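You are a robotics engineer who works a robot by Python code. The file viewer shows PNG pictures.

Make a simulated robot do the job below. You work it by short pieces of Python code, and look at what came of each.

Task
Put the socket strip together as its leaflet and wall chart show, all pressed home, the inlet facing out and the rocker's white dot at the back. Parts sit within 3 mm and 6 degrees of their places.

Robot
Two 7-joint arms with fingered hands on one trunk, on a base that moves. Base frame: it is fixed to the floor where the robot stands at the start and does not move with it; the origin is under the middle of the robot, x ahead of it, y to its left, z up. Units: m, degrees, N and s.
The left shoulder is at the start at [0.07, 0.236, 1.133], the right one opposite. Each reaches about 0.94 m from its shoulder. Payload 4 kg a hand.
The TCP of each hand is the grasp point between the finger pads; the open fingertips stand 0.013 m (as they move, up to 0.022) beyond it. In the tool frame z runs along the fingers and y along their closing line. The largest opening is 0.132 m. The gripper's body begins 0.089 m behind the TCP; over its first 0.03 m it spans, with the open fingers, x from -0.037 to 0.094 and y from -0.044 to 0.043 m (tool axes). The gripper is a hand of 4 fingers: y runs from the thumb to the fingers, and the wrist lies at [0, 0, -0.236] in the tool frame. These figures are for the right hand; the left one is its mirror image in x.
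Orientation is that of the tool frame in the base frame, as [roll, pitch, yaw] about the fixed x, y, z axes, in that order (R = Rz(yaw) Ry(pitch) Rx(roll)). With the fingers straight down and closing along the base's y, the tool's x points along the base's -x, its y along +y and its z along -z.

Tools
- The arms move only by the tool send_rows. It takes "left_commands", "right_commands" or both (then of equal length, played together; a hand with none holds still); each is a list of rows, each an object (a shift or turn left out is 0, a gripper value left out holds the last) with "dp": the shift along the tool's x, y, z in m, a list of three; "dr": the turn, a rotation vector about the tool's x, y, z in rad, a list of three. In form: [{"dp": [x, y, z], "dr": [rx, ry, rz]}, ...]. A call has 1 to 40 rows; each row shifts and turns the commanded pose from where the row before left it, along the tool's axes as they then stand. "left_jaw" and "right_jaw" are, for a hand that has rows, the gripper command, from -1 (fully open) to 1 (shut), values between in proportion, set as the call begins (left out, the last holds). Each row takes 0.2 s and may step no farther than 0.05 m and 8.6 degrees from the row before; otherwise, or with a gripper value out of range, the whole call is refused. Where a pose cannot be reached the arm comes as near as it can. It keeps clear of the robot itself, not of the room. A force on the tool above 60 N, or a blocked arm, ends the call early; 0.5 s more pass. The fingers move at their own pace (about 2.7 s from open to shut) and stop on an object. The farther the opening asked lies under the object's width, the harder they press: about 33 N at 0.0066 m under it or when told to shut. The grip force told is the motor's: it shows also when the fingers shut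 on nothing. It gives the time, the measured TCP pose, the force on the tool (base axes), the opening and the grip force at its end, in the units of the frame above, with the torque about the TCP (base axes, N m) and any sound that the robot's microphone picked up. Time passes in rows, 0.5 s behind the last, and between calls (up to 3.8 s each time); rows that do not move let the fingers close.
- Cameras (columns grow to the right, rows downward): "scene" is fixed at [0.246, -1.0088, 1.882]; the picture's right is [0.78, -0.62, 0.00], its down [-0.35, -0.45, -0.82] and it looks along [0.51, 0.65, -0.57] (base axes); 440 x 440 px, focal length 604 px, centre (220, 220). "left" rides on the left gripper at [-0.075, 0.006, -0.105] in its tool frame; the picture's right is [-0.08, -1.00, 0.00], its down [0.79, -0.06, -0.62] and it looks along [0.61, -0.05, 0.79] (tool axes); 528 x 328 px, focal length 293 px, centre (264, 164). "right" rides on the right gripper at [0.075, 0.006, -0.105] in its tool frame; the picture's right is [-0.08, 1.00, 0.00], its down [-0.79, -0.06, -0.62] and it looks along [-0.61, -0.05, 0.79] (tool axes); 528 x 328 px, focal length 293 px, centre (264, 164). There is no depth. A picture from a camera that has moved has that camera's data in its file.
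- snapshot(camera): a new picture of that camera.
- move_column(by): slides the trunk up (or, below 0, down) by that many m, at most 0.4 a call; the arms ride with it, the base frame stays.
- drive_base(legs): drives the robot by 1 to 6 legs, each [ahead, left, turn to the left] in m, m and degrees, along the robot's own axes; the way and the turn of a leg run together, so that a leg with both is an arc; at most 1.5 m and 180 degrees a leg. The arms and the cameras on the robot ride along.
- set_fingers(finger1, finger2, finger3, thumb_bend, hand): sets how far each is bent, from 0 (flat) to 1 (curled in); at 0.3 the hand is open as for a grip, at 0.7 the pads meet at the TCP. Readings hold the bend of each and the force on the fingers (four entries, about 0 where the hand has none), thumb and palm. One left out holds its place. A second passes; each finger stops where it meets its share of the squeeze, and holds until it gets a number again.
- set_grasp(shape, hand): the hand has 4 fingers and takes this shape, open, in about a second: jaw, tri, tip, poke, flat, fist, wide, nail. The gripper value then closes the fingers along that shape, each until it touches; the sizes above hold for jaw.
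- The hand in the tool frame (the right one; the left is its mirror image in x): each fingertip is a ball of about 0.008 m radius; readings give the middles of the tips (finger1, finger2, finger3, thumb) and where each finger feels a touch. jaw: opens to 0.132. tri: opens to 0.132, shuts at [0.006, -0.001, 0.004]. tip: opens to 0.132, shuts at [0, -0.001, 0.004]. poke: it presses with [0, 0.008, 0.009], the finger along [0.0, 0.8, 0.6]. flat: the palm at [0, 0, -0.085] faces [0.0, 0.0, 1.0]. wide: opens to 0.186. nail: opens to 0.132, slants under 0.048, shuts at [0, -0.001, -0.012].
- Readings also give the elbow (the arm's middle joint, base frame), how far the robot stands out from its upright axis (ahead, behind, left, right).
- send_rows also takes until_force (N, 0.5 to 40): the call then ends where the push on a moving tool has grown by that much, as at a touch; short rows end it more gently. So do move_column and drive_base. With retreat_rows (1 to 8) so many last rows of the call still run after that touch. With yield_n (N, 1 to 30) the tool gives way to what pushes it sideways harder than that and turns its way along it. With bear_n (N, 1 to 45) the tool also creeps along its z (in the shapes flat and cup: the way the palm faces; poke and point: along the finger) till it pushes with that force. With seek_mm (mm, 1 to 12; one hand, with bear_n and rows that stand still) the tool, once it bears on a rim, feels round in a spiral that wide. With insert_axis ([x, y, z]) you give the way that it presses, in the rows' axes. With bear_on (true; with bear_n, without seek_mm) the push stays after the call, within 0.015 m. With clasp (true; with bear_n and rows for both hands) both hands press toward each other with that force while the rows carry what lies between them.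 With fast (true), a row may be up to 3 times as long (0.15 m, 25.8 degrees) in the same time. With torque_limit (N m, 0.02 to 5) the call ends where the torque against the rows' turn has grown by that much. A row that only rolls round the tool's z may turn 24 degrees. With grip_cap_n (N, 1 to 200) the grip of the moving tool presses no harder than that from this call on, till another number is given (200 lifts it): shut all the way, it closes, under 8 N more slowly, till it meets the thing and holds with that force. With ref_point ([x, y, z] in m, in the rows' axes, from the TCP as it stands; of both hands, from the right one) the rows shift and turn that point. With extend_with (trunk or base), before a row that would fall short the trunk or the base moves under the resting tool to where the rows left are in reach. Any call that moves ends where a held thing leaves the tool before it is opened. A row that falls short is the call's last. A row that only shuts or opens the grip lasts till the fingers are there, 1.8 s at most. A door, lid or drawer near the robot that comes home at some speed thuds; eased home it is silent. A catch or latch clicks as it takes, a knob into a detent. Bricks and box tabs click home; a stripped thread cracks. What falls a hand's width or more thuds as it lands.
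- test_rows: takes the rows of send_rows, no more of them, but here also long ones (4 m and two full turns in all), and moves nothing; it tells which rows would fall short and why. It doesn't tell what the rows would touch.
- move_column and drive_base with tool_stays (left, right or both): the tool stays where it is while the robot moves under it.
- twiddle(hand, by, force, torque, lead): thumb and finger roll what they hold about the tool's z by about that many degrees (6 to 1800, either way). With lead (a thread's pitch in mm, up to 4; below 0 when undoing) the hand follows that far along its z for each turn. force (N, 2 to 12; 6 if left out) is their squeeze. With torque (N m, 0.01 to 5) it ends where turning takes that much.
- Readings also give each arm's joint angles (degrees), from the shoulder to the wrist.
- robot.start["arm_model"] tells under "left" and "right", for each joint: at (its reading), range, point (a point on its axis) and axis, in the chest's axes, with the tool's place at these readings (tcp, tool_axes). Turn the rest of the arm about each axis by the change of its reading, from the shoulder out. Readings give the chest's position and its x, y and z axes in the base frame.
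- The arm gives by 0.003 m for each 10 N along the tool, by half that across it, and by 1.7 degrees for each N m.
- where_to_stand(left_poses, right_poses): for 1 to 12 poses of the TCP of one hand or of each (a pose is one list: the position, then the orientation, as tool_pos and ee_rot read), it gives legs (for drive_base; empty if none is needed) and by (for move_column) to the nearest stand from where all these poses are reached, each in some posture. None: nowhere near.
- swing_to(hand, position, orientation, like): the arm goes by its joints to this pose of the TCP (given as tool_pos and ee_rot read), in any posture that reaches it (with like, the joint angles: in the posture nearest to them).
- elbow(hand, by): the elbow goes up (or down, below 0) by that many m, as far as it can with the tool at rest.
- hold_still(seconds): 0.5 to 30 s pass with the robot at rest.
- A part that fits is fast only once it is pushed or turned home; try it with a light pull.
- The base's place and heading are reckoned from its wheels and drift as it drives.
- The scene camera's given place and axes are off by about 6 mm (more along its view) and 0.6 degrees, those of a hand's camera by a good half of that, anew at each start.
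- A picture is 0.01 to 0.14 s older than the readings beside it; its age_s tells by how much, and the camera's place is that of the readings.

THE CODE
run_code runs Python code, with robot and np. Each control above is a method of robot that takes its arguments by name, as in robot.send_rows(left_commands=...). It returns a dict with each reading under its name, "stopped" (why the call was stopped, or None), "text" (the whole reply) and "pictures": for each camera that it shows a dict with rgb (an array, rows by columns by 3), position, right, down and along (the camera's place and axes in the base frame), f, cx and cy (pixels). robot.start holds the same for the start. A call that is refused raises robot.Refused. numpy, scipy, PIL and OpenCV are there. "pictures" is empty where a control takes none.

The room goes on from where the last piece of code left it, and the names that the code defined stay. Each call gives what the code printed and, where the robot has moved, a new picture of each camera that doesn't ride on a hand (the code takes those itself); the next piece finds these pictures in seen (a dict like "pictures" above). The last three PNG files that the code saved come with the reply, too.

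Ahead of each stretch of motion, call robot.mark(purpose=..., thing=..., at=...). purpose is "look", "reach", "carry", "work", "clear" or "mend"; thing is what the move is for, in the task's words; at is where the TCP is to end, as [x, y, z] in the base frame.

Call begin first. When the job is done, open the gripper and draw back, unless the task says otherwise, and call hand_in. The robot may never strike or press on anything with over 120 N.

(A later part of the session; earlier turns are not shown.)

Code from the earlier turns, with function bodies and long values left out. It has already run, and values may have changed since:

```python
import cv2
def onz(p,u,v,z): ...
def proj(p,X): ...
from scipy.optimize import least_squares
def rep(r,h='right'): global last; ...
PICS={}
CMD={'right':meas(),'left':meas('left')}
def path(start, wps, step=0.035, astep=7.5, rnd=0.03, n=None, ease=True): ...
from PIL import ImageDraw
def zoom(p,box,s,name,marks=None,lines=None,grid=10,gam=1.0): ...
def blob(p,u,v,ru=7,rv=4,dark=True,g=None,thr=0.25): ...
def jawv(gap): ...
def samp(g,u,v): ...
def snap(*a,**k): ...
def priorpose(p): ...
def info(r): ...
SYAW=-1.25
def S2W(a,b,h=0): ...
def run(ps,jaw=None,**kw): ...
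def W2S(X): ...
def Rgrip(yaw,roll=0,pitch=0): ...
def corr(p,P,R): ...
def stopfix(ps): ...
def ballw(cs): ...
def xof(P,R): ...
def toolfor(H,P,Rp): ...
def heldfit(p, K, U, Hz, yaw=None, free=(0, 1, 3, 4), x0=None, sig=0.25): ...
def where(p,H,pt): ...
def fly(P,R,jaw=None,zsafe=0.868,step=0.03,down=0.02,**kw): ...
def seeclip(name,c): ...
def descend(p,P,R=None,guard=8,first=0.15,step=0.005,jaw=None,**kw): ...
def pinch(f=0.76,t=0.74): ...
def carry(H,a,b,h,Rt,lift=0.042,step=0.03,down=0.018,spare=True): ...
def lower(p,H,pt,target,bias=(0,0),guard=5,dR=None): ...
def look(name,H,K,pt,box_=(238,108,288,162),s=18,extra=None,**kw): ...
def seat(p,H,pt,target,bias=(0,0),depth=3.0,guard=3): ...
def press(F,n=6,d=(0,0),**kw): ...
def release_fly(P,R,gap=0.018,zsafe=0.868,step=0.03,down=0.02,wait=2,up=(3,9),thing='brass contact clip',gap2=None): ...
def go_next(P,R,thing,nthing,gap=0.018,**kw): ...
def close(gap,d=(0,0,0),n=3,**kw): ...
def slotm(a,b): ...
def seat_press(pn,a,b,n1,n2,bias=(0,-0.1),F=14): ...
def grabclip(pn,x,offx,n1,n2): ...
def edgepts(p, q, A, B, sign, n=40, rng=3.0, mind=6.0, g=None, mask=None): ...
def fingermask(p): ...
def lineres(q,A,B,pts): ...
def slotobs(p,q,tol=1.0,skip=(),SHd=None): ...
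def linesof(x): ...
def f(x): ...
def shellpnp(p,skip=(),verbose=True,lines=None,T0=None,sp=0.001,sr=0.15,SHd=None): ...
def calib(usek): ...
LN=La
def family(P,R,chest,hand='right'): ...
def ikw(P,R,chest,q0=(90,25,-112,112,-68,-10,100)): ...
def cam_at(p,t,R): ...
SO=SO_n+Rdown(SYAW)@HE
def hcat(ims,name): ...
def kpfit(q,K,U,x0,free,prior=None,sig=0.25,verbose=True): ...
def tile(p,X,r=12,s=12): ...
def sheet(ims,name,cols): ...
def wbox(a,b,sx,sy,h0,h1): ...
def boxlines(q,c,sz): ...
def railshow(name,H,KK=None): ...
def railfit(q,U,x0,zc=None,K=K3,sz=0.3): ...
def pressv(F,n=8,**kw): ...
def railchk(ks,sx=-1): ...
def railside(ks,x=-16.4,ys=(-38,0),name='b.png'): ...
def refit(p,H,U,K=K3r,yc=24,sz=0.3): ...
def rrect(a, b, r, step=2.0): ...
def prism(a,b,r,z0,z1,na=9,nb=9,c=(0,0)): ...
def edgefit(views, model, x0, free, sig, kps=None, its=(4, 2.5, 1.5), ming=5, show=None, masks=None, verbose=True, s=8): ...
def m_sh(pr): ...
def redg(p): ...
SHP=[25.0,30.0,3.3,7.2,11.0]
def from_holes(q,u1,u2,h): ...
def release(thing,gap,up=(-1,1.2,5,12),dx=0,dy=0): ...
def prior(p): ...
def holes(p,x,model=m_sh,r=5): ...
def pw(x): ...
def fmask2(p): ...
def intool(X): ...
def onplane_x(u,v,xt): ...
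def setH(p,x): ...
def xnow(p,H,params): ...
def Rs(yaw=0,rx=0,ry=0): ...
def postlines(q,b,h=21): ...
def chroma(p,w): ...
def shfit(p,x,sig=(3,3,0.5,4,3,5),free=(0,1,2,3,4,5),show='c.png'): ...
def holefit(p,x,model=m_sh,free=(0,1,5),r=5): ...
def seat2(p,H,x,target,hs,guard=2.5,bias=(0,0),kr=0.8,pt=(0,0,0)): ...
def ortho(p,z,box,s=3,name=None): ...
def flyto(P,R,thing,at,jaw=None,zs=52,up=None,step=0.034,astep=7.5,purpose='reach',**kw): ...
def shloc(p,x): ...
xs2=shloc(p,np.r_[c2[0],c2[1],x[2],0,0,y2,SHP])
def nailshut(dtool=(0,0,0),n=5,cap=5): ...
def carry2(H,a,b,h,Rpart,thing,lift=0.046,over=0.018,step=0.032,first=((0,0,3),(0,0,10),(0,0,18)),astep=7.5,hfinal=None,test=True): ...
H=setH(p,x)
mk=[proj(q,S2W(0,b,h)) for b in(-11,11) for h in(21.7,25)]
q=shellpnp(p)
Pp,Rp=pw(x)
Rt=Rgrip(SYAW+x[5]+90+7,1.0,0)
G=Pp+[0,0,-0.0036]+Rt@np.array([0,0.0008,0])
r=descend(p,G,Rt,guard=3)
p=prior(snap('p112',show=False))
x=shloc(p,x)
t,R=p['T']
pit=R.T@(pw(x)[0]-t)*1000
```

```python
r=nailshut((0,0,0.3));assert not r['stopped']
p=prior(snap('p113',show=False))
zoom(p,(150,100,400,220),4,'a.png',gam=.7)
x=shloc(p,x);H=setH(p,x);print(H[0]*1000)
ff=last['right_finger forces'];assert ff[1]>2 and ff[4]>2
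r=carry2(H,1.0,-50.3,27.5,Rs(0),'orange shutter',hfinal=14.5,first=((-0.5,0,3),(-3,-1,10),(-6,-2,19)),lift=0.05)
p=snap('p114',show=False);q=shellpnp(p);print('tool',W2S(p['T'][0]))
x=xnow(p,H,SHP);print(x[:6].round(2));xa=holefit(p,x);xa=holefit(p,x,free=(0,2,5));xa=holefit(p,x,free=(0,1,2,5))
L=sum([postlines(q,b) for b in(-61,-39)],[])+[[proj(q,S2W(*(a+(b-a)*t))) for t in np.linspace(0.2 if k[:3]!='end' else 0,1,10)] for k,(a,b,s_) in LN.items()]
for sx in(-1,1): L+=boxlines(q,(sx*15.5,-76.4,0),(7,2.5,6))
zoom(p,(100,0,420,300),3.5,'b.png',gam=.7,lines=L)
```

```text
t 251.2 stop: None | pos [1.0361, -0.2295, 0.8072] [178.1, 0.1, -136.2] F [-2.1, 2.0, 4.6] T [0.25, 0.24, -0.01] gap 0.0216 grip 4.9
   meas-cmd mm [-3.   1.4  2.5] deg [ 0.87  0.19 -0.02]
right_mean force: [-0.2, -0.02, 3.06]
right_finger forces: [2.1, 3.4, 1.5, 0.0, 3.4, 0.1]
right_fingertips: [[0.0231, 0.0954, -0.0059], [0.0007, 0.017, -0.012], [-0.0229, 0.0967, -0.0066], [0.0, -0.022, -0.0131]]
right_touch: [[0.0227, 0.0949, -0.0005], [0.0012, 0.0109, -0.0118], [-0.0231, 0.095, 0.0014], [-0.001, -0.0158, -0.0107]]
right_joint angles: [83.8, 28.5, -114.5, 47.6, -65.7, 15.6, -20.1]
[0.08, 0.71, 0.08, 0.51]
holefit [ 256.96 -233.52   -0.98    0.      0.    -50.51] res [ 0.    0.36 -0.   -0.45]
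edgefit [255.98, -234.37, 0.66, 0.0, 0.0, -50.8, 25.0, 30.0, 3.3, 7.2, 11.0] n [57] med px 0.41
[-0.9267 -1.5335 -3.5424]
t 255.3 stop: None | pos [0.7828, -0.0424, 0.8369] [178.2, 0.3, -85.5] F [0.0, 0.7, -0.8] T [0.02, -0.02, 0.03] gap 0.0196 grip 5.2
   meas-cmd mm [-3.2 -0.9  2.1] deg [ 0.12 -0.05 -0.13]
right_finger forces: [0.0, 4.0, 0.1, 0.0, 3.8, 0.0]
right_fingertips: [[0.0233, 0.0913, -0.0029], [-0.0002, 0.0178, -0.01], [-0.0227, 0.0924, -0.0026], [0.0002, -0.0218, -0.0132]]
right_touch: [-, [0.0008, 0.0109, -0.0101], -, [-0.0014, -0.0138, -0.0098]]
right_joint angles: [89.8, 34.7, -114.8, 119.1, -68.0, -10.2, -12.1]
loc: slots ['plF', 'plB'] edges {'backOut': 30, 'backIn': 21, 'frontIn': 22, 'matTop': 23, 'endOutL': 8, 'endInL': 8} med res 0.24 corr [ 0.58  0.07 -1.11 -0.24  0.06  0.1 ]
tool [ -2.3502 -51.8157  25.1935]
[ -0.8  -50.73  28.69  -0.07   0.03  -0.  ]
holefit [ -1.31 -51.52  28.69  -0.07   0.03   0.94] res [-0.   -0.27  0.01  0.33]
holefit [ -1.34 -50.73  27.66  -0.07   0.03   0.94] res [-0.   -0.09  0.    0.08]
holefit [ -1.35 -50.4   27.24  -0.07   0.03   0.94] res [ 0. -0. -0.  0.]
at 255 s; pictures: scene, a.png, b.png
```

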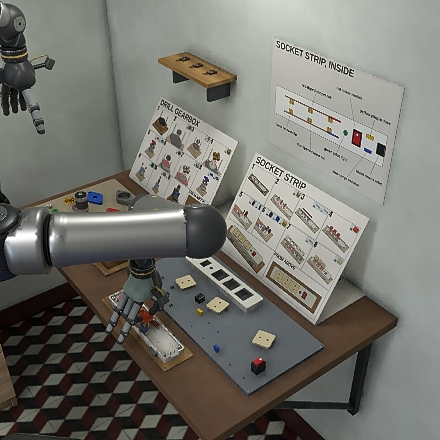

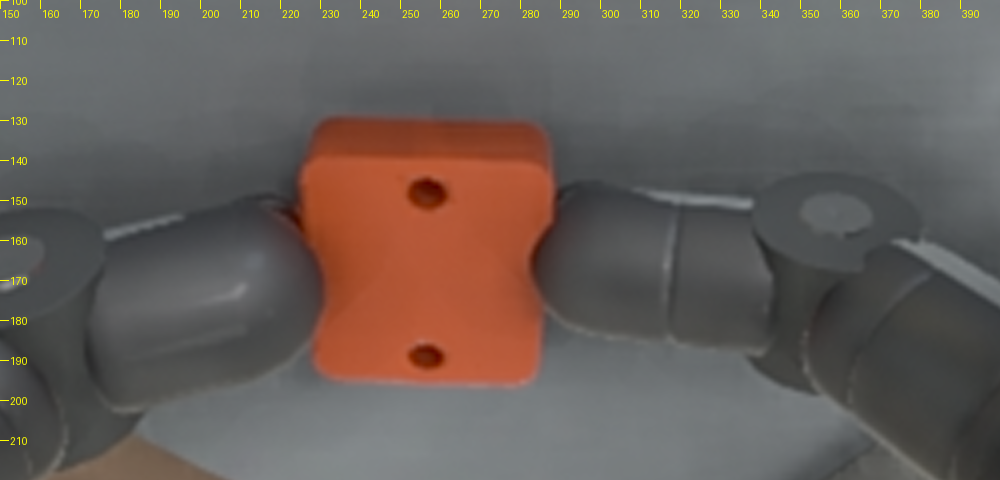

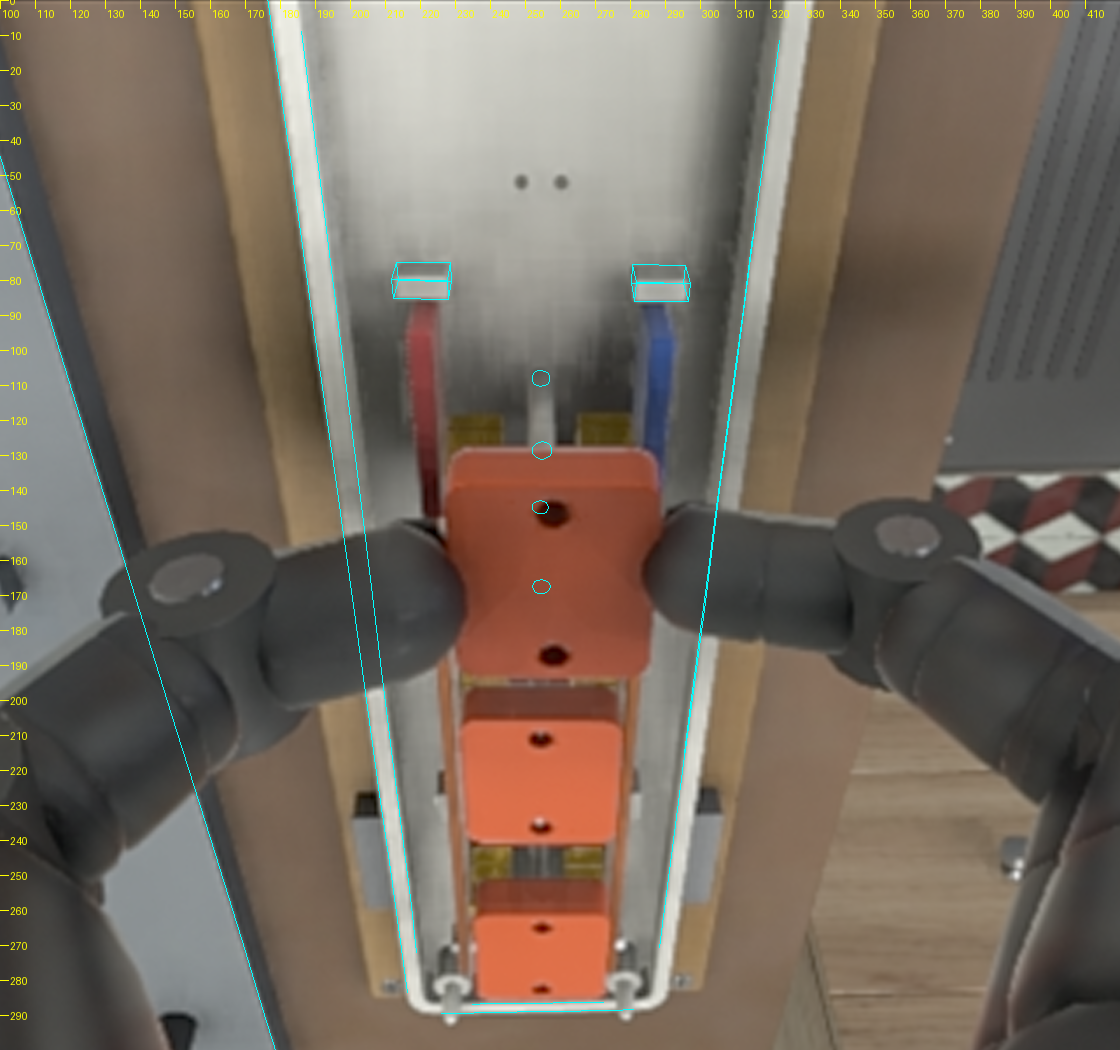

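```python
x=holefit(p,x,free=(0,2,5));H=setH(p,x)
r=lower(p,H,(0,0,0),(0,-50,23.0),dR=(0,0,-x[5]),guard=2,bias=(-0.2,0));assert not r['stopped']
p=snap('p115',show=False);q=shellpnp(p);x=holefit(p,xnow(p,H,SHP),free=(0,2,5));H=setH(p,x)
if np.abs(x[:2]-[0,-50]).max()<1.3:
    r=seat2(p,H,x,(0,-50),(0.2,1.2,2.4,3.6,5,6.5,8,9.5),guard=2.5,bias=-0.4*(np.array([0,-50])-x[:2]))
    p=snap('p116',show=False);q=shellpnp(p);x=xnow(p,H,SHP);print(x[:6].round(2))
mk=[proj(q,S2W(0,b,h)) for b in(-61,-39) for h in(21.7,25)]
zoom(p,(190,80,330,210),8,'b.png',gam=.7,marks=mk)
```

```text
holefit [ -1.34 -50.73  27.66  -0.07   0.03   0.94] res [-0.   -0.09  0.    0.08]
shift [ 1.14  0.73 -4.66]
t 256.2 stop: None | pos [0.7844, -0.0398, 0.8314] [178.0, 0.3, -86.0] F [0.1, 1.4, 0.2] T [-0.02, 0.01, -0.01] gap 0.0196 grip 4.7
   meas-cmd mm [-2.7  1.   1.3] deg [0.1  0.15 0.31]
right_finger forces: [0.0, 4.1, 0.0, 0.1, 3.8, 0.0]
right_fingertips: [[0.0233, 0.0913, -0.0029], [-0.0002, 0.0178, -0.01], [-0.0227, 0.0924, -0.0026], [0.0002, -0.0218, -0.0132]]
right_touch: [-, [0.0008, 0.0109, -0.0096], -, [-0.0009, -0.0141, -0.0097]]
right_joint angles: [89.2, 34.3, -114.8, 118.1, -67.7, -10.4, -12.1]
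loc: slots ['plF', 'plB'] edges {'backOut': 29, 'backIn': 21, 'frontIn': 22, 'matTop': 24, 'endOutL': 8, 'endInL': 8} med res 0.24 corr [ 1.39 -0.03 -0.44 -0.13  0.05  0.07]
holefit [  0.17 -48.79  23.25  -0.02   0.14   0.4 ] res [-0.   -0.06  0.    0.06]
shift [-0.1  -0.73] [ 0.01 -0.11 -0.4 ]
t 258.7 stop: stopped in row 8 (right hand): the force on the tool changed by as much as was asked; the commanded pose now lies on the row's line, as far along as the tool got | pos [0.7843, -0.0412, 0.8226] [178.3, 0.7, -86.5] F [-0.4, -0.3, 1.3] T [0.0, -0.03, 0.0] gap 0.0198 grip 4.9
   meas-cmd mm [-2.7  0.3  2. ] deg [ 0.51 -0.01  0.21]
right_finger forces: [0.0, 5.3, 0.0, 0.0, 4.9, 0.0]
right_fingertips: [[0.0233, 0.0913, -0.0029], [0.0, 0.0171, -0.011], [-0.0227, 0.0924, -0.0026], [0.0002, -0.0218, -0.0132]]
right_touch: [-, [0.0004, 0.0115, -0.0107], -, [-0.0006, -0.0148, -0.0117]]
right_joint angles: [88.2, 34.7, -115.1, 117.6, -66.8, -11.6, -12.7]
stopped in row 8 (right hand): the force on the tool changed by as much as was asked; the commanded pose now lies on the row's line, as far along as the tool got
loc: slots ['plF', 'plB'] edges {'backOut': 30, 'backIn': 23, 'frontIn': 24, 'matTop': 22, 'endOutL': 8, 'endInL': 8} med res 0.25 corr [ 1.18 -0.21 -0.13 -0.25  0.02  0.11]
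[  0.57 -49.94  15.04   0.3   -0.17  -0.12]
at 259 s; pictures: scene, b.png
```

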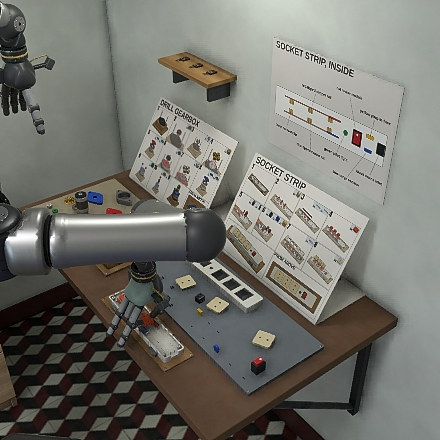

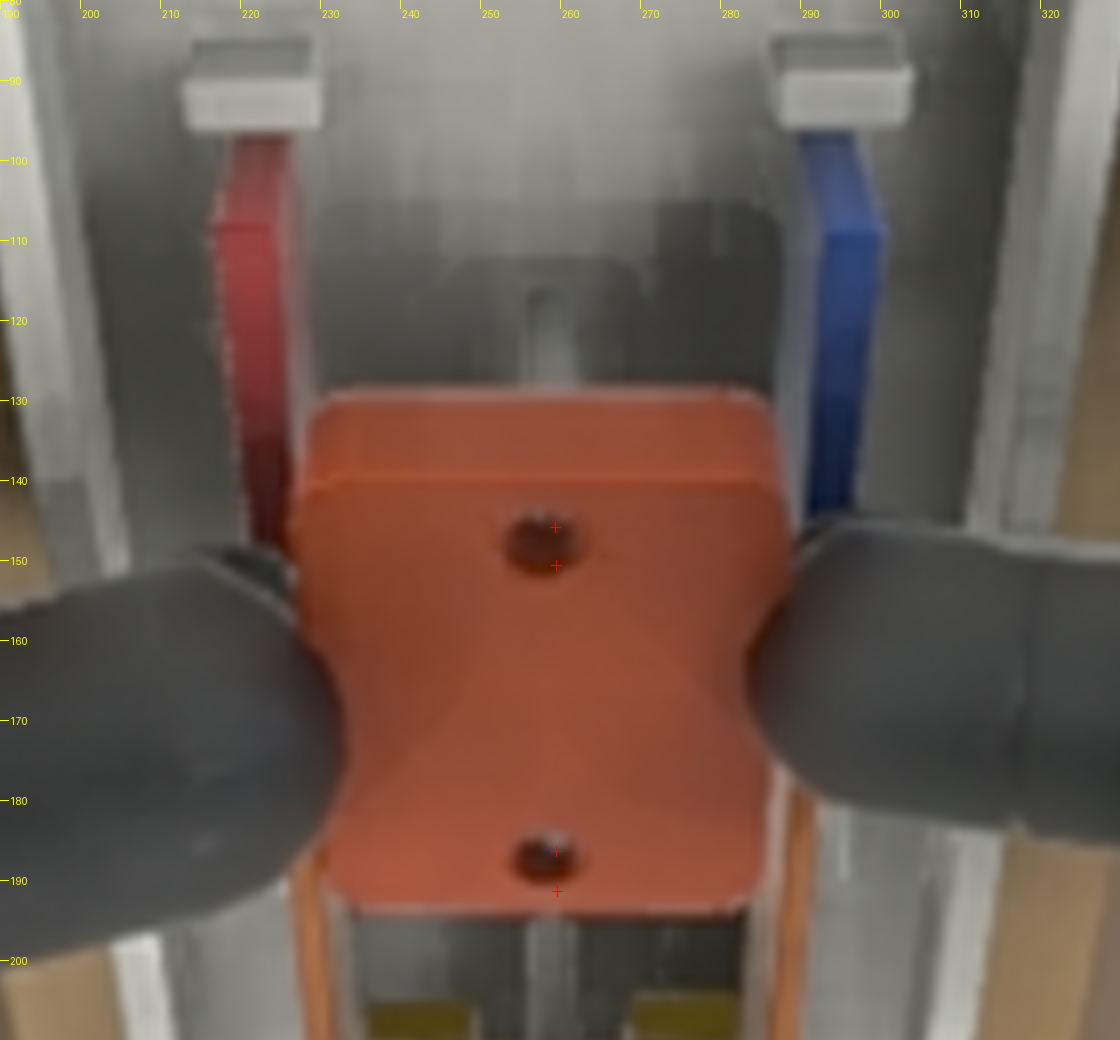

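```python
robot.mark(purpose='work',thing='orange shutter',at=[float(v) for v in S2W(-1.5,-51,11)])
r=press(9,4,d=(-0.3,0));assert not r['stopped']
r=release('orange shutter',0.031,up=(-0.5,1.5,6,12.5));assert not r['stopped']
p=snap('p117',show=False);q=shellpnp(p)
xx=holefit(p,np.r_[0,-50,15,0,0,0,SHP],free=(0,2,3,5),r=4)
zoom(p,(190,60,330,300),4,'a.png',gam=.7,marks=[proj(q,S2W(0,b,21.7)) for b in(-61,-39,-11,11,39,61)])
def views_of(c,n=8,mg=15):
    out=[]
    for k,pp in PICS.items():
        if 'tp' not in pp or pp['rgb'].shape[1]!=528: continue
        q=pp['q'] if 'q' in pp else cam_at(pp,*priorpose(pp));X=S2W(*c);u,v=proj(q,X)
        if (X-q['position'])@q['along']>0 and mg<u<528-mg and mg<v<328-mg and not fingermask(pp)[int(v),int(u)]:
            out.append((round(float(np.linalg.norm(X-q['position'])),3),k,round(u),round(v),'q' in pp,W2S(q['position']).round().tolist()))
    out.sort();return out[:n]
for nm,c in [('pilot',(85.6,109,15)),('rocker',(127,-321,15)),('inlet',(160,-44,8)),('fuse',(128,-96,8)),('varistor',(86,-221,8))]:
    print(nm);[print('  ',v) for v in views_of(c,7)]
```

```text
t 259.8 stop: None | pos [0.7849, -0.0404, 0.8222] [178.5, 0.8, -86.5] F [0.7, -1.5, 9.3] T [0.01, 0.0, 0.02] gap 0.0216 grip 5.2
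   meas-cmd mm [-1.8  1.1 -0.4] deg [ 0.62 -0.21  0.21]
right_mean force: [0.56, -1.28, 6.74]
right_finger forces: [0.0, 8.6, 0.0, 0.0, 9.2, 0.0]
right_fingertips: [[0.0233, 0.0913, -0.0029], [0.0, 0.0171, -0.011], [-0.0227, 0.0924, -0.0026], [-0.0003, -0.0205, -0.0138]]
right_touch: [-, [0.0006, 0.0119, -0.0093], -, [-0.0025, -0.0139, -0.0097]]
right_joint angles: [87.8, 34.6, -115.1, 117.3, -66.6, -11.9, -12.8]
t 261.7 stop: None | pos [0.7855, -0.0419, 0.8342] [178.3, 0.7, -86.4] F [0.6, 0.5, -0.3] T [-0.03, -0.02, -0.01] gap 0.0312 grip 0.1
   meas-cmd mm [-1.2 -0.4 -0.5] deg [ 0.51 -0.01  0.31]
right_finger forces: [0.0, 0.1, 0.0, 0.0, 0.0, 0.0]
right_fingertips: [[0.0224, 0.1018, -0.012], [0.0001, 0.0236, -0.0109], [-0.023, 0.101, -0.0108], [-0.0006, -0.0255, -0.0133]]
right_joint angles: [89.1, 35.2, -114.3, 118.5, -67.8, -10.6, -12.1]
loc: slots ['plF', 'plB'] edges {'backOut': 30, 'backIn': 22, 'frontIn': 22, 'matTop': 25, 'endOutL': 8, 'endInL': 8} med res 0.24 corr [ 0.96  0.65 -1.06 -0.24 -0.    0.03]
holefit [  0.55 -50.    15.31  -2.12   0.    -0.18] res [-0. -0.  0.  0.]
pilot
   (0.126, 'p80', 142, 100, True, [124.0, 155.0, 126.0])
   (0.144, 'p79', 153, 85, True, [123.0, 158.0, 145.0])
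   (0.241, 'p34', 427, 228, True, [-86.0, 2.0, 147.0])
   (0.255, 'p71', 118, 295, True, [-16.0, -92.0, 134.0])
   (0.257, 'p21', 507, 198, True, [-66.0, -50.0, 149.0])
   (0.276, 'p117', 153, 311, True, [2.0, -128.0, 129.0])
   (0.293, 'p58', 324, 129, True, [-66.0, 54.0, 260.0])
rocker
inlet
   (0.158, 'p62', 99, 106, True, [85.0, -100.0, 135.0])
   (0.168, 'p59', 109, 101, True, [85.0, -103.0, 147.0])
   (0.602, 'p0', 351, 142, False, [-325.0, -199.0, 329.0])
fuse
   (0.139, 'p20', 345, 130, True, [56.0, -133.0, 121.0])
   (0.141, 'p19', 350, 130, True, [55.0, -136.0, 122.0])
   (0.154, 'p39', 426, 125, True, [55.0, -169.0, 123.0])
   (0.155, 'p18', 338, 108, True, [57.0, -135.0, 140.0])
   (0.155, 'p40', 428, 125, True, [54.0, -170.0, 123.0])
   (0.158, 'p41', 423, 121, True, [54.0, -169.0, 127.0])
   (0.16, 'p5', 310, 203, True, [14.0, -111.0, 119.0])
varistor
   (0.129, 'p40', 125, 56, True, [54.0, -170.0, 123.0])
   (0.13, 'p39', 123, 56, True, [55.0, -169.0, 123.0])
   (0.133, 'p41', 128, 53, True, [54.0, -169.0, 127.0])
   (0.142, 'p38', 134, 51, True, [53.0, -168.0, 136.0])
   (0.143, 'p48', 376, 135, True, [11.0, -269.0, 120.0])
   (0.144, 'p47', 373, 133, True, [11.0, -268.0, 121.0])
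   (0.146, 'p19', 30, 66, True, [55.0, -136.0, 122.0])
at 262 s; pictures: scene, a.png
```

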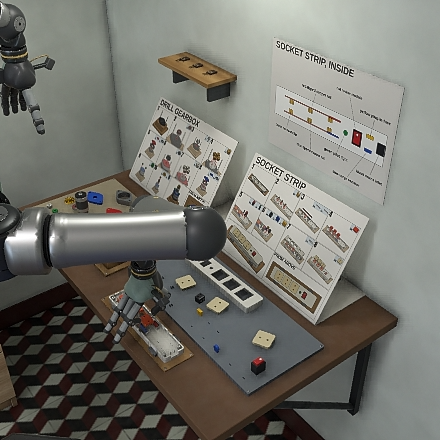

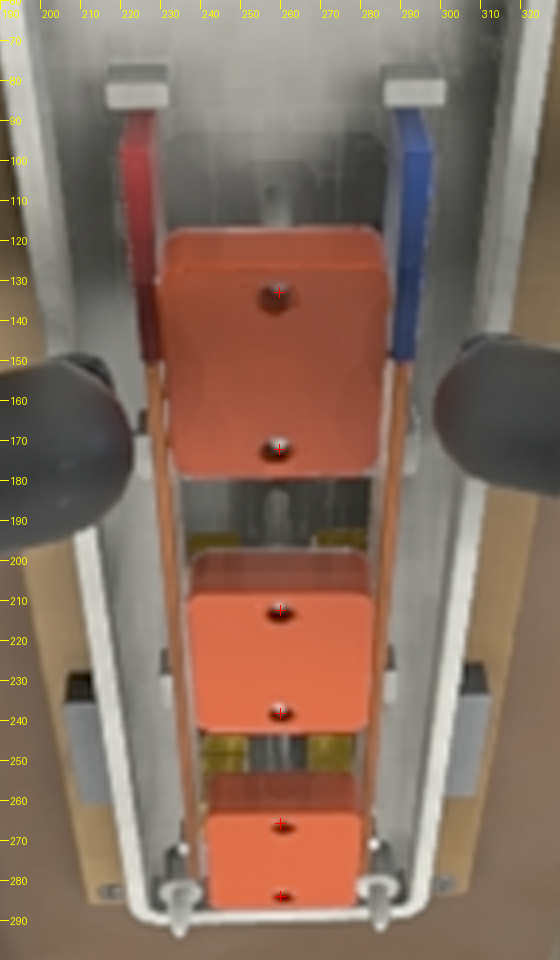

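```python
for k in ['p34','p21','p58','p52','p54','p46']:
    if 'q' not in PICS[k]: prior(PICS[k])
hcat([zoom(PICS['p79'],(125,40,185,105),9,None,gam=.7,grid=5),zoom(PICS['p34'],(400,195,455,260),9,None,gam=.7,grid=5),zoom(PICS['p71'],(95,270,145,325),9,None,gam=.7,grid=5)],'a.png')
ims=[]
for k in['p52','p54']:
    u,v=proj(PICS[k]['q'],S2W(125,-321,15));ims.append(zoom(PICS[k],(int(u)-45,int(v)-45,int(u)+45,int(v)+45),8,None,gam=.6))
hcat(ims,'b.png')
```

```text
at 262 s; pictures: a.png, b.png
```

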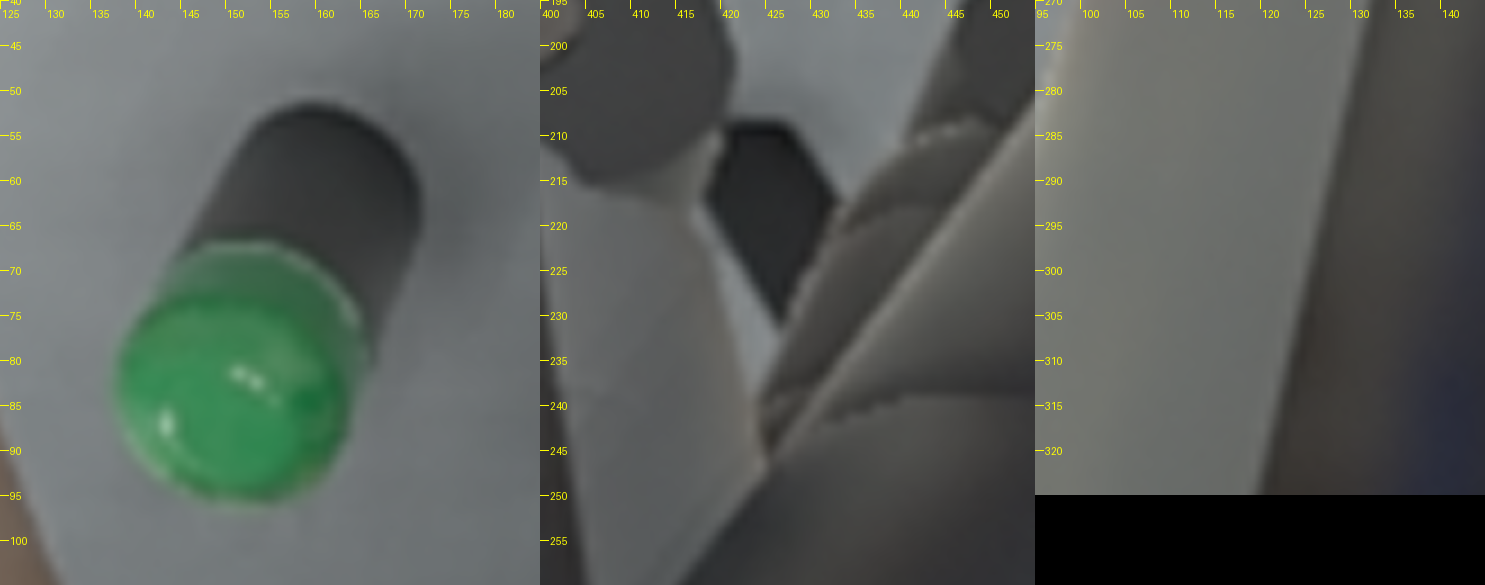

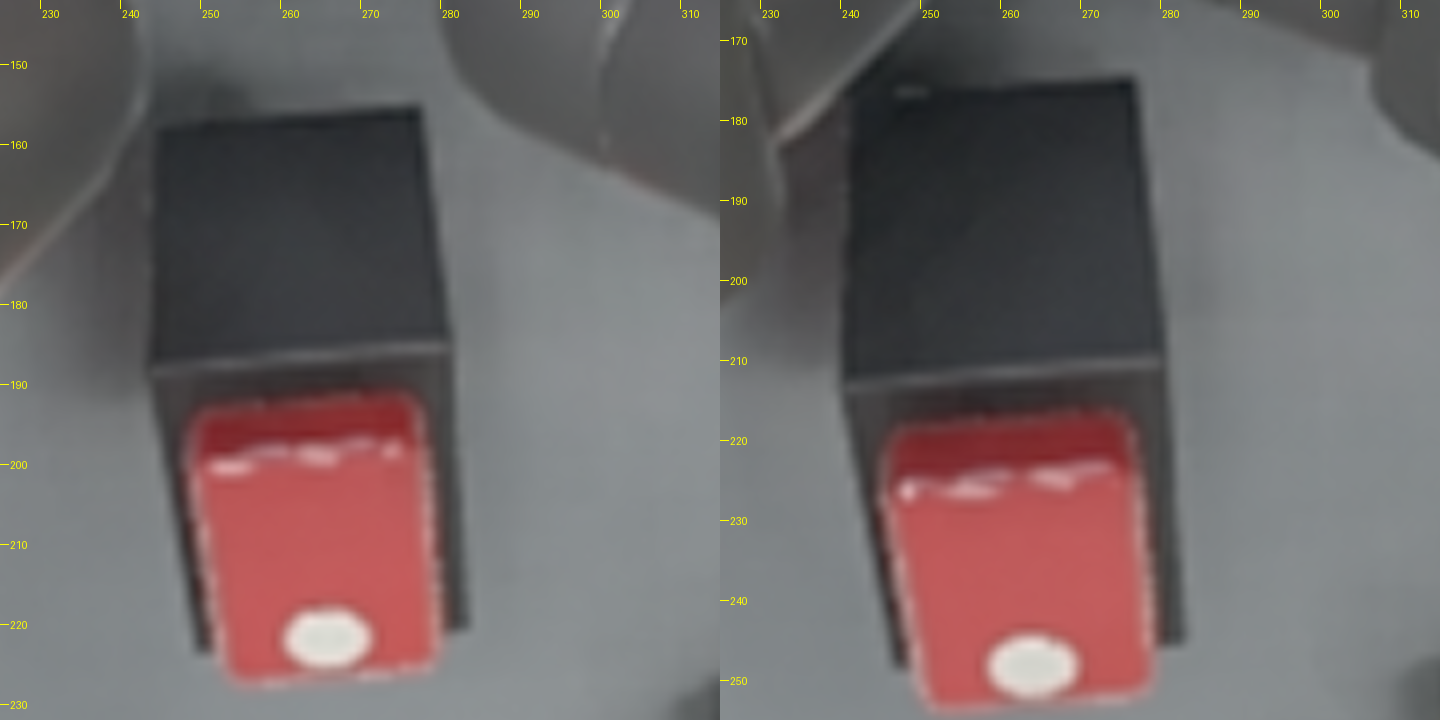

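```python
def efit(views,model,x0,free,sig,kps=None,its=(3,2,1.3),ming=4,show=None,masks=None,verbose=True,s=8):
    # model(params,cam_in_part_mm) -> X,T,valid[,K]
    x=np.array(x0,float);free=list(free);x00=x.copy()
    def world(x,q):
        P,Rp=pw(x);out=model(x[6:],Rp.T@(q['position']-P)*1000)
        return P+out[0]/1000@Rp.T,out[1]@Rp.T,out[2],(P+np.array(out[3])/1000@Rp.T if len(out)>3 else None)
    for rng in its:
        obs=[]
        for vi,p in enumerate(views):
            q=p['q'];a=p['f32'];X,T,ok,K=world(x,q);fm=None if masks is None else masks[vi]
            uv=proj(q,X);tv=proj(q,X+T*1e-4)-uv;tv/=np.linalg.norm(tv,axis=1)[:,None]+1e-12;nv=np.c_[-tv[:,1],tv[:,0]]
            ok=ok&(uv[:,0]>5)&(uv[:,0]<523)&(uv[:,1]>5)&(uv[:,1]<323);I=[];U=[];NV=[];ts=np.arange(-rng-.8,rng+.81,.1)
            for i in np.where(ok)[0]:
                if fm is not None and fm[int(uv[i,1]),int(uv[i,0])]: continue
                pr=np.array([np.mean([samp(a[...,c],uv[i,0]+ts*nv[i,0]+k*tv[i,0],uv[i,1]+ts*nv[i,1]+k*tv[i,1]) for k in(-.7,0,.7)],0) for c in range(3)])
                g=np.linalg.norm(np.gradient(cv2.GaussianBlur(pr.astype(np.float32),(31,1),5),axis=1),axis=0)*10/1.7
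                pk=[k for k in range(8,len(ts)-8) if g[k]>=g[k-1] and g[k]>g[k+1] and g[k]>ming]
                if not pk: continue
                k=max(pk,key=lambda k:g[k]*np.exp(-(ts[k]/rng)**2));I.append(i);U.append(uv[i]+ts[k]*nv[i]);NV.append(nv[i])
            obs.append((np.array(I,int),np.array(U).reshape(-1,2),np.array(NV).reshape(-1,2)))
        def f(z):
            y=x.copy();y[free]=z;r=[(z-x00[free])/np.array(sig)]
            for vi,(p,(I,U,NV)) in enumerate(zip(views,obs)):
                X,T,ok,K=world(y,p['q'])
                if len(I): r.append(((proj(p['q'],X[I])-U)*NV).sum(1)/0.45)
                for ki,uvk in (kps[vi] if kps else []): r.append((proj(p['q'],K[ki])-uvk)/0.15)
            return np.concatenate(r)
        so=least_squares(f,x[free],loss='cauchy',f_scale=1.5);x[free]=so.x
    if verbose: print('efit',x.round(2).tolist(),'n',[len(o[0]) for o in obs],'med px',(np.median(np.abs(so.fun[len(free):]))*.45).round(2))
    if show:
        ims=[]
        for p,(I,U,NV) in zip(views,obs):
            X,T,ok,K=world(x,p['q']);uv=proj(p['q'],X);lo=np.maximum(uv.min(0)-10,0).astype(int);hi=np.minimum(uv.max(0)+10,[528,328]).astype(int);sc=min(s,700/(hi-lo).max())
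            im=zoom(p,(lo[0],lo[1],hi[0],hi[1]),sc,None,gam=.7,marks=[] if K is None else list(proj(p['q'],K)));d=ImageDraw.Draw(im)
            for i in np.where(ok)[0]:
                u,v=(uv[i]-lo)*sc;d.ellipse([u-1.5,v-1.5,u+1.5,v+1.5],fill=(0,255,255) if i in I else (255,0,255))
            ims.append(im)
        hcat(ims,show)
    return x
def arc(r,z,cam,side,n=9,span=75):
    a0=np.arctan2(cam[1],cam[0])+(0 if side>0 else np.pi);a=a0+np.radians(np.linspace(-span,span,n))
    return np.c_[r*np.cos(a),r*np.sin(a),np.full(n,z)],np.c_[-np.sin(a),np.cos(a),np.zeros(n)]
def cylsil(r,zs,cam):
    a0=np.arctan2(cam[1],cam[0]);da=np.arccos(r/np.hypot(cam[0],cam[1]));X=[[r*np.cos(a0+s*da),r*np.sin(a0+s*da),z] for s in(-1,1) for z in zs]
    return np.array(X),np.tile([0,0,1.],(len(X),1))
def sphsil(r,c,cam,n=11,span=85):
    d=np.array(cam)-c;D=np.linalg.norm(d);d/=D;up=np.array([0,0,1.]);e1=up-d*(d@up);e1/=np.linalg.norm(e1);e2=np.cross(d,e1);a=np.radians(np.linspace(-span,span,n))
    rr=r*np.sqrt(1-(r/D)**2);return c+d*r*r/D+rr*(np.outer(np.cos(a),e1)+np.outer(np.sin(a),e2)),np.outer(-np.sin(a),e1)+np.outer(np.cos(a),e2)
def cat(*parts):
    X=np.vstack([p[0] for p in parts]);T=np.vstack([p[1] for p in parts]);V=np.concatenate([p[2] if len(p)>2 else np.ones(len(p[0]),bool) for p in parts]);return X,T,V
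def m_pl(pr,cam):
    r,h1,r2,hc=pr
    return cat(arc(r,0,cam,1,n=11),cylsil(r,np.linspace(1.5,h1-6,5),cam),arc(r,h1,cam,1,n=5,span=50),sphsil(r2,np.array([0,0,hc]),cam,span=70))
xp=efit([PICS['p79'],PICS['p80']],m_pl,[85.6,109,-0.3,0,0,0,5.2,20,5,27],[0,1,6,7,8,9],[3,3,1,5,1,5],its=(5,3,2,1.3),show='a.png')
def seg(A,B,n,ok=True,m=0.12):
    A=np.array(A,float);B=np.array(B,float);t=np.linspace(m,1-m,n)[:,None];return A+(B-A)*t,np.tile((B-A)/np.linalg.norm(B-A),(n,1)),np.full(n,bool(ok))
def boxedges(a,b,z0,z1,cam,n=6,top=True,c=(0,0),vert=True,bottom=True,m=0.12):
    out=[];cx,cy=c;vis={(0,s):s*(cam[0]-cx)>a/2+2 for s in(-1,1)};vis.update({(1,s):s*(cam[1]-cy)>b/2+2 for s in(-1,1)})
    for s in(-1,1):
        for z,on in((z1,top),(z0,bottom)):
            if not on: continue
            out.append(seg((cx+s*a/2,cy-b/2,z),(cx+s*a/2,cy+b/2,z),n,z==z1 or vis[0,s],m));out.append(seg((cx-a/2,cy+s*b/2,z),(cx+a/2,cy+s*b/2,z),n,z==z1 or vis[1,s],m))
        if vert:
            for s2 in(-1,1): out.append(seg((cx+s*a/2,cy+s2*b/2,z0),(cx+s*a/2,cy+s2*b/2,z1),n,vis[0,s]!=vis[1,s2],m))
    return out
def m_rk(pr,cam):
    a,b,h,dx,dz=pr;return cat(*boxedges(a,b,0,h,cam))+([(dx,0,dz)],)
V=[PICS['p52'],PICS['p54']];kp=[[(0,blob(V[0],266,221.7,8,6,dark=False))],[(0,blob(V[1],264,248,8,6,dark=False))]]
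xk=efit(V,m_rk,[127,-321,-0.3,0,0,0,28,20,24,7,30],[0,1,5,6,7,8,9,10],[3,3,3,4,3,4,4,4],kps=kp,its=(5,3,2,1.3),show='b.png')
```

```text
efit [88.34, 113.94, -0.3, 0.0, 0.0, 0.0, 4.85, 28.92, 5.2, 34.34] n [26, 30] med px 0.19
efit [126.83, -323.03, -0.3, 0.0, 0.0, 0.28, 26.43, 22.93, 25.5, 8.79, 30.83] n [26, 19] med px 0.16
at 262 s; pictures: a.png, b.png
```

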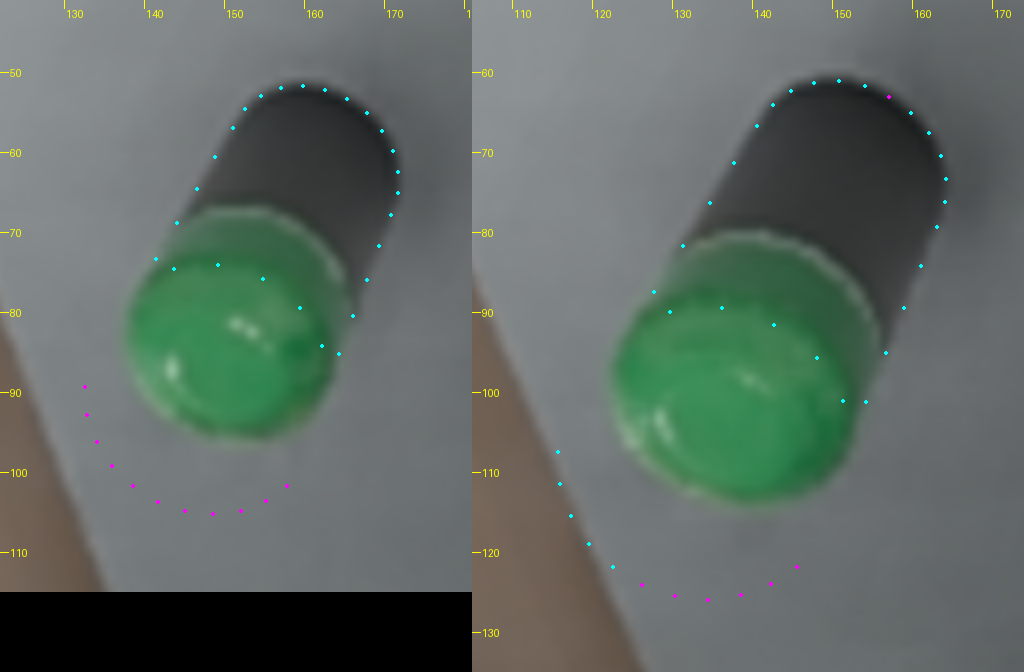

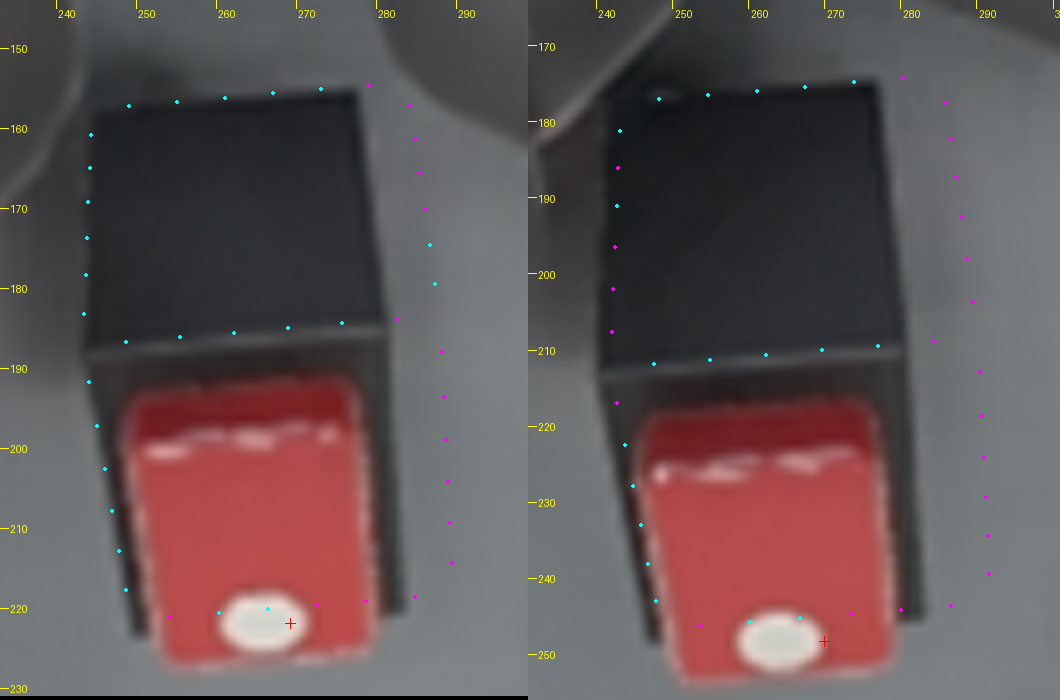

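```python
def m_pl(pr,cam):
    r,h1,r2,hc=pr
    return cat(arc(r,0,cam,1,n=11),cylsil(r,np.linspace(1.5,h1-6,5),cam),arc(r,h1,cam,1,n=5,span=50),arc(r2,hc,cam,-1,n=11,span=75))
xp=efit([PICS['p79'],PICS['p80']],m_pl,[88.3,114,-0.3,0,0,0,4.85,22,4.7,29],[0,1,6,7,8,9],[3,3,1,5,1,5],its=(3,2,1.3),show='a.png')
xk=efit(V,m_rk,[127.5,-324.8,-0.3,0,0,0,28,19,26,8.5,31],[0,1,5,6,7,8,9,10],[3,3,3,4,3,4,4,4],kps=kp,its=(3,2,1.3),show='b.png')
```

```text
efit [88.45, 114.09, -0.3, 0.0, 0.0, 0.0, 4.84, 20.8, 4.87, 27.81] n [37, 37] med px 0.11
efit [129.04, -325.07, -0.3, 0.0, 0.0, 0.84, 30.87, 18.85, 25.53, 7.11, 30.23] n [40, 36] med px 0.34
at 262 s; pictures: a.png, b.png
```

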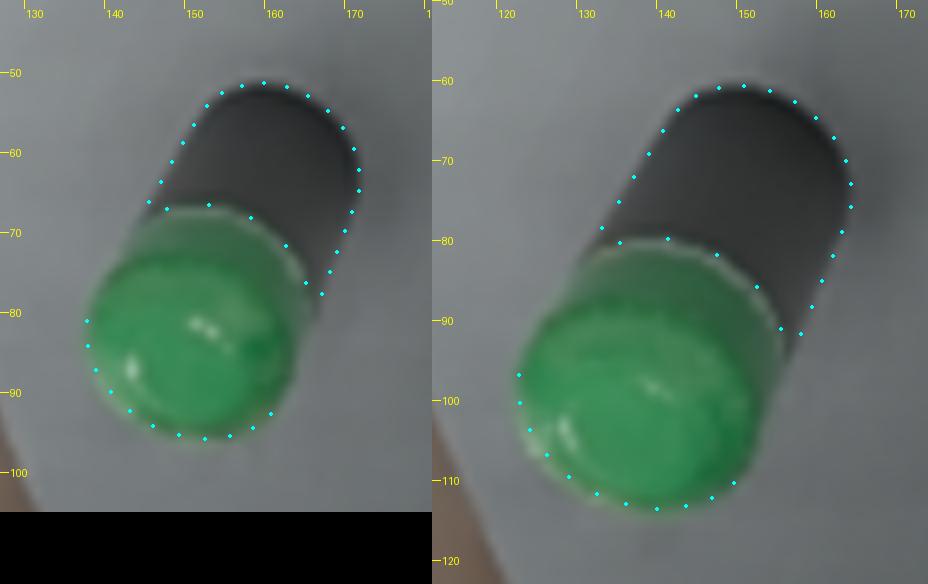

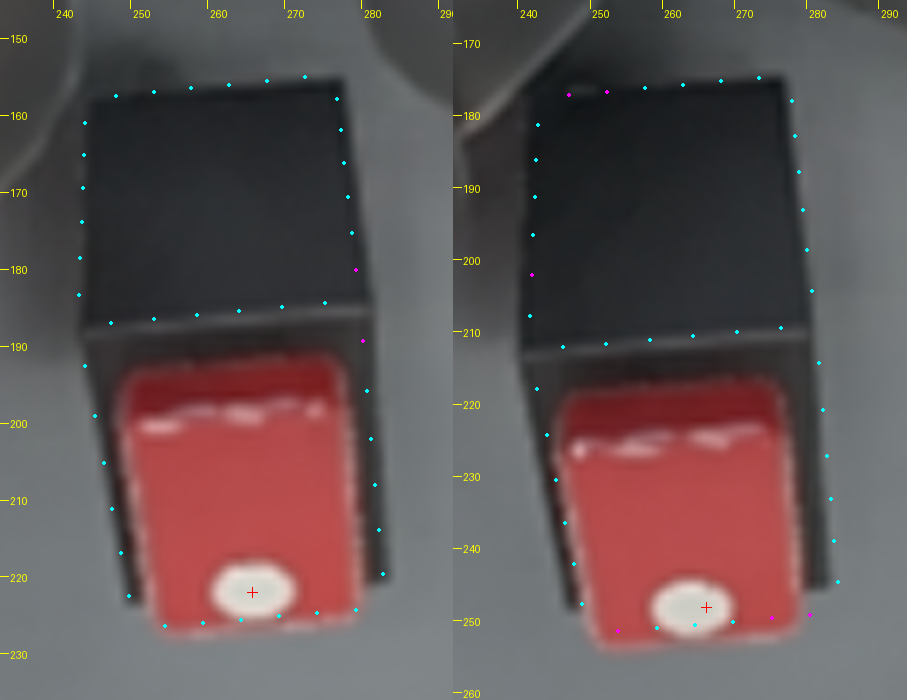

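```python
PLP=[4.85,20.8,4.87,27.8]
robot.mark(purpose='reach',thing='green pilot light',at=[float(v) for v in S2W(88.4,114.1,21)])
P0,R0_=CMD['right'];Rt=Rgrip(SYAW+90,3,0)
ps=path(CMD['right'],[(S2W(3,-46,45),R0_),(S2W(12,-28,60),Rt)],step=0.022,rnd=0.012)
r=run(ps);assert not r['stopped']
r=rep(robot.set_grasp(shape='tip',hand='right'));info(r)
Pt=S2W(88.4+1.5,114.1,44)
ps=path(CMD['right'],[(S2W(85,106,60),Rt),(Pt,Rt)],n=11,rnd=0.02)
r=run(ps+[ps[-1]],jaw=jawv(0.022),grip_cap_n=200);info(r)
p=prior(snap('p118',show=False));print('tool',W2S(p['T'][0]))
x=efit([p],m_pl,np.r_[88.4,114.1,-0.3,0,0,0,PLP],[0,1,2],[3,3,0.7],its=(5,3,2,1.3),show='a.png')
zoom(p,(0,0,528,328),2.5,'b.png',gam=.8,grid=20)
```

```text
t 263.1 stop: None | pos [0.7975, -0.0181, 0.8695] [177.3, 0.1, -91.4] F [0.3, 0.1, 0.1] T [-0.05, -0.01, 0.01] gap 0.031 grip 0.1
   meas-cmd mm [-1.5  0.3 -1.3] deg [ 0.09 -0.3  -0.15]
t 264.0 stop: None | pos [0.7972, -0.0183, 0.8692] [177.3, 0.2, -91.4] F [-0.2, 0.4, 0.6] T [0.0, 0.0, 0.04] gap 0.1311 grip 0.1
right_finger forces: [0.1, 0.0, 0.1, 0.0, 0.0, 0.1]
right_fingertips: [[0.0224, 0.1018, -0.012], [0.0001, 0.0727, 0.0061], [-0.0233, 0.1019, -0.0121], [-0.0002, -0.073, 0.0034]]
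right_joint angles: [92.0, 31.7, -110.3, 117.5, -71.9, -4.6, -3.9]
t 266.9 stop: None | pos [0.8765, 0.1223, 0.854] [177.3, 0.1, -91.4] F [0.8, -0.7, 0.0] T [-0.01, 0.04, -0.03] gap 0.016 grip 0.0
   meas-cmd mm [-3.5  0.4 -0.8] deg [ 0.09 -0.3  -0.15]
right_finger forces: [0.1, 0.0, 0.1, 0.0, 0.1, 0.0]
right_fingertips: [[0.0231, 0.1, -0.0094], [-0.0001, 0.0026, -0.0009], [-0.0225, 0.099, -0.0087], [0.0003, -0.0136, 0.0017]]
right_joint angles: [91.6, 5.6, -111.9, 86.5, -68.4, 5.5, -7.1]
tool [ 87.0345 114.4187  43.2944]
efit [86.94, 114.06, -1.88, 0.0, 0.0, 0.0, 4.85, 20.8, 4.87, 27.8] n [33] med px 0.12
at 267 s; pictures: scene, a.png, b.png
```

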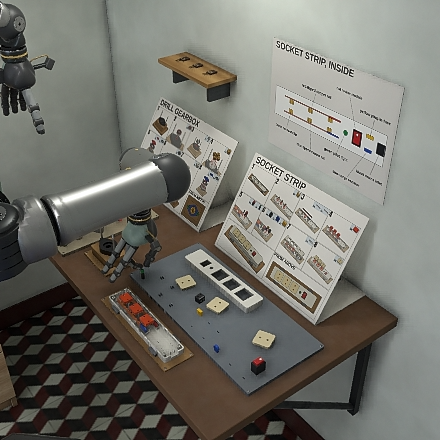

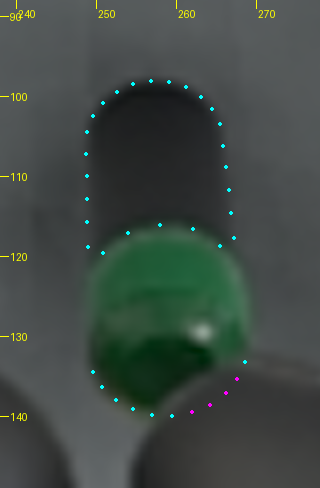

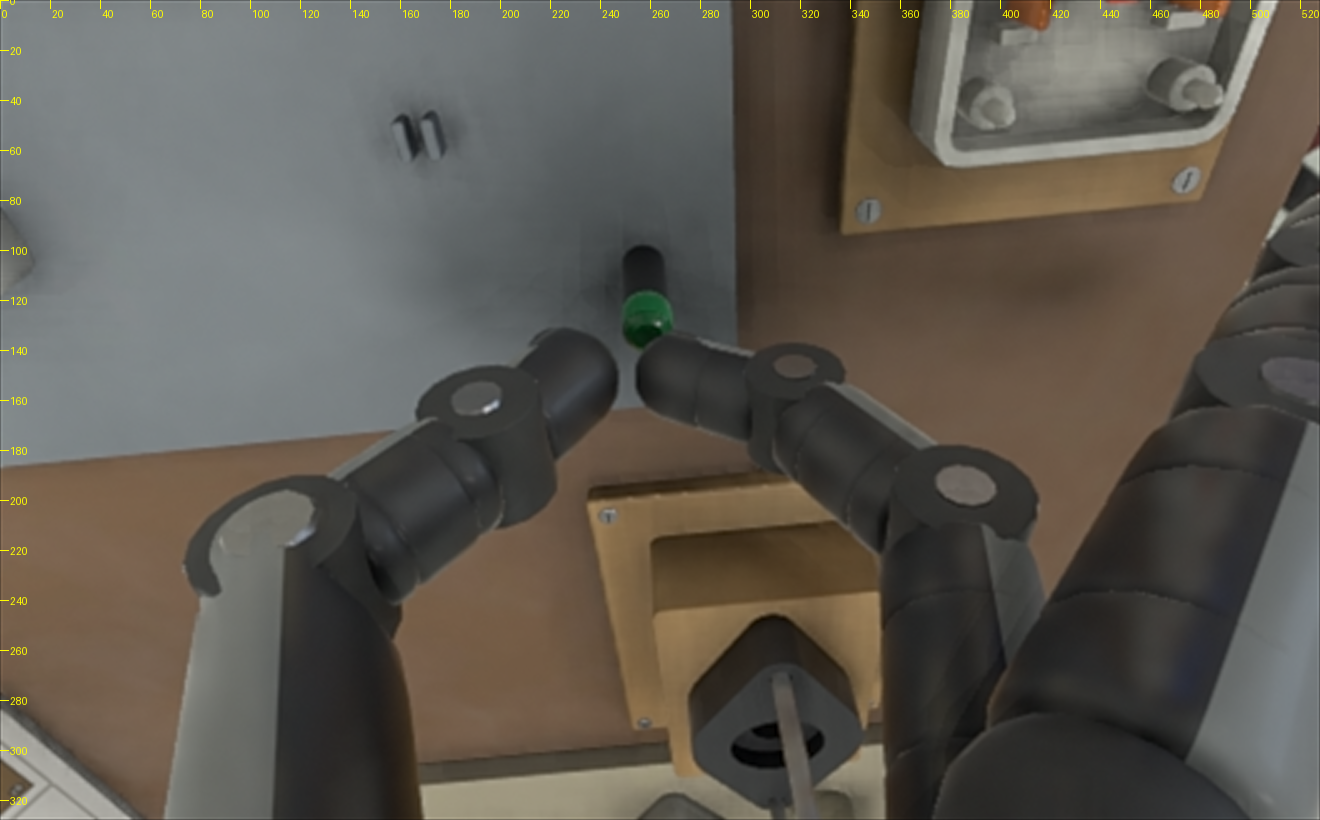

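```python
r=robot.snapshot(camera='right');print([k for k in r.keys()]);print(r['text'][:1500])
p=prior(snap('p119',show=False))
zoom(p,(150,60,400,230),4,'b.png',gam=.8,grid=20)
```

```text
['stopped', 'text', 'taken', 'pictures']
taken
at 267 s; pictures: b.png
```

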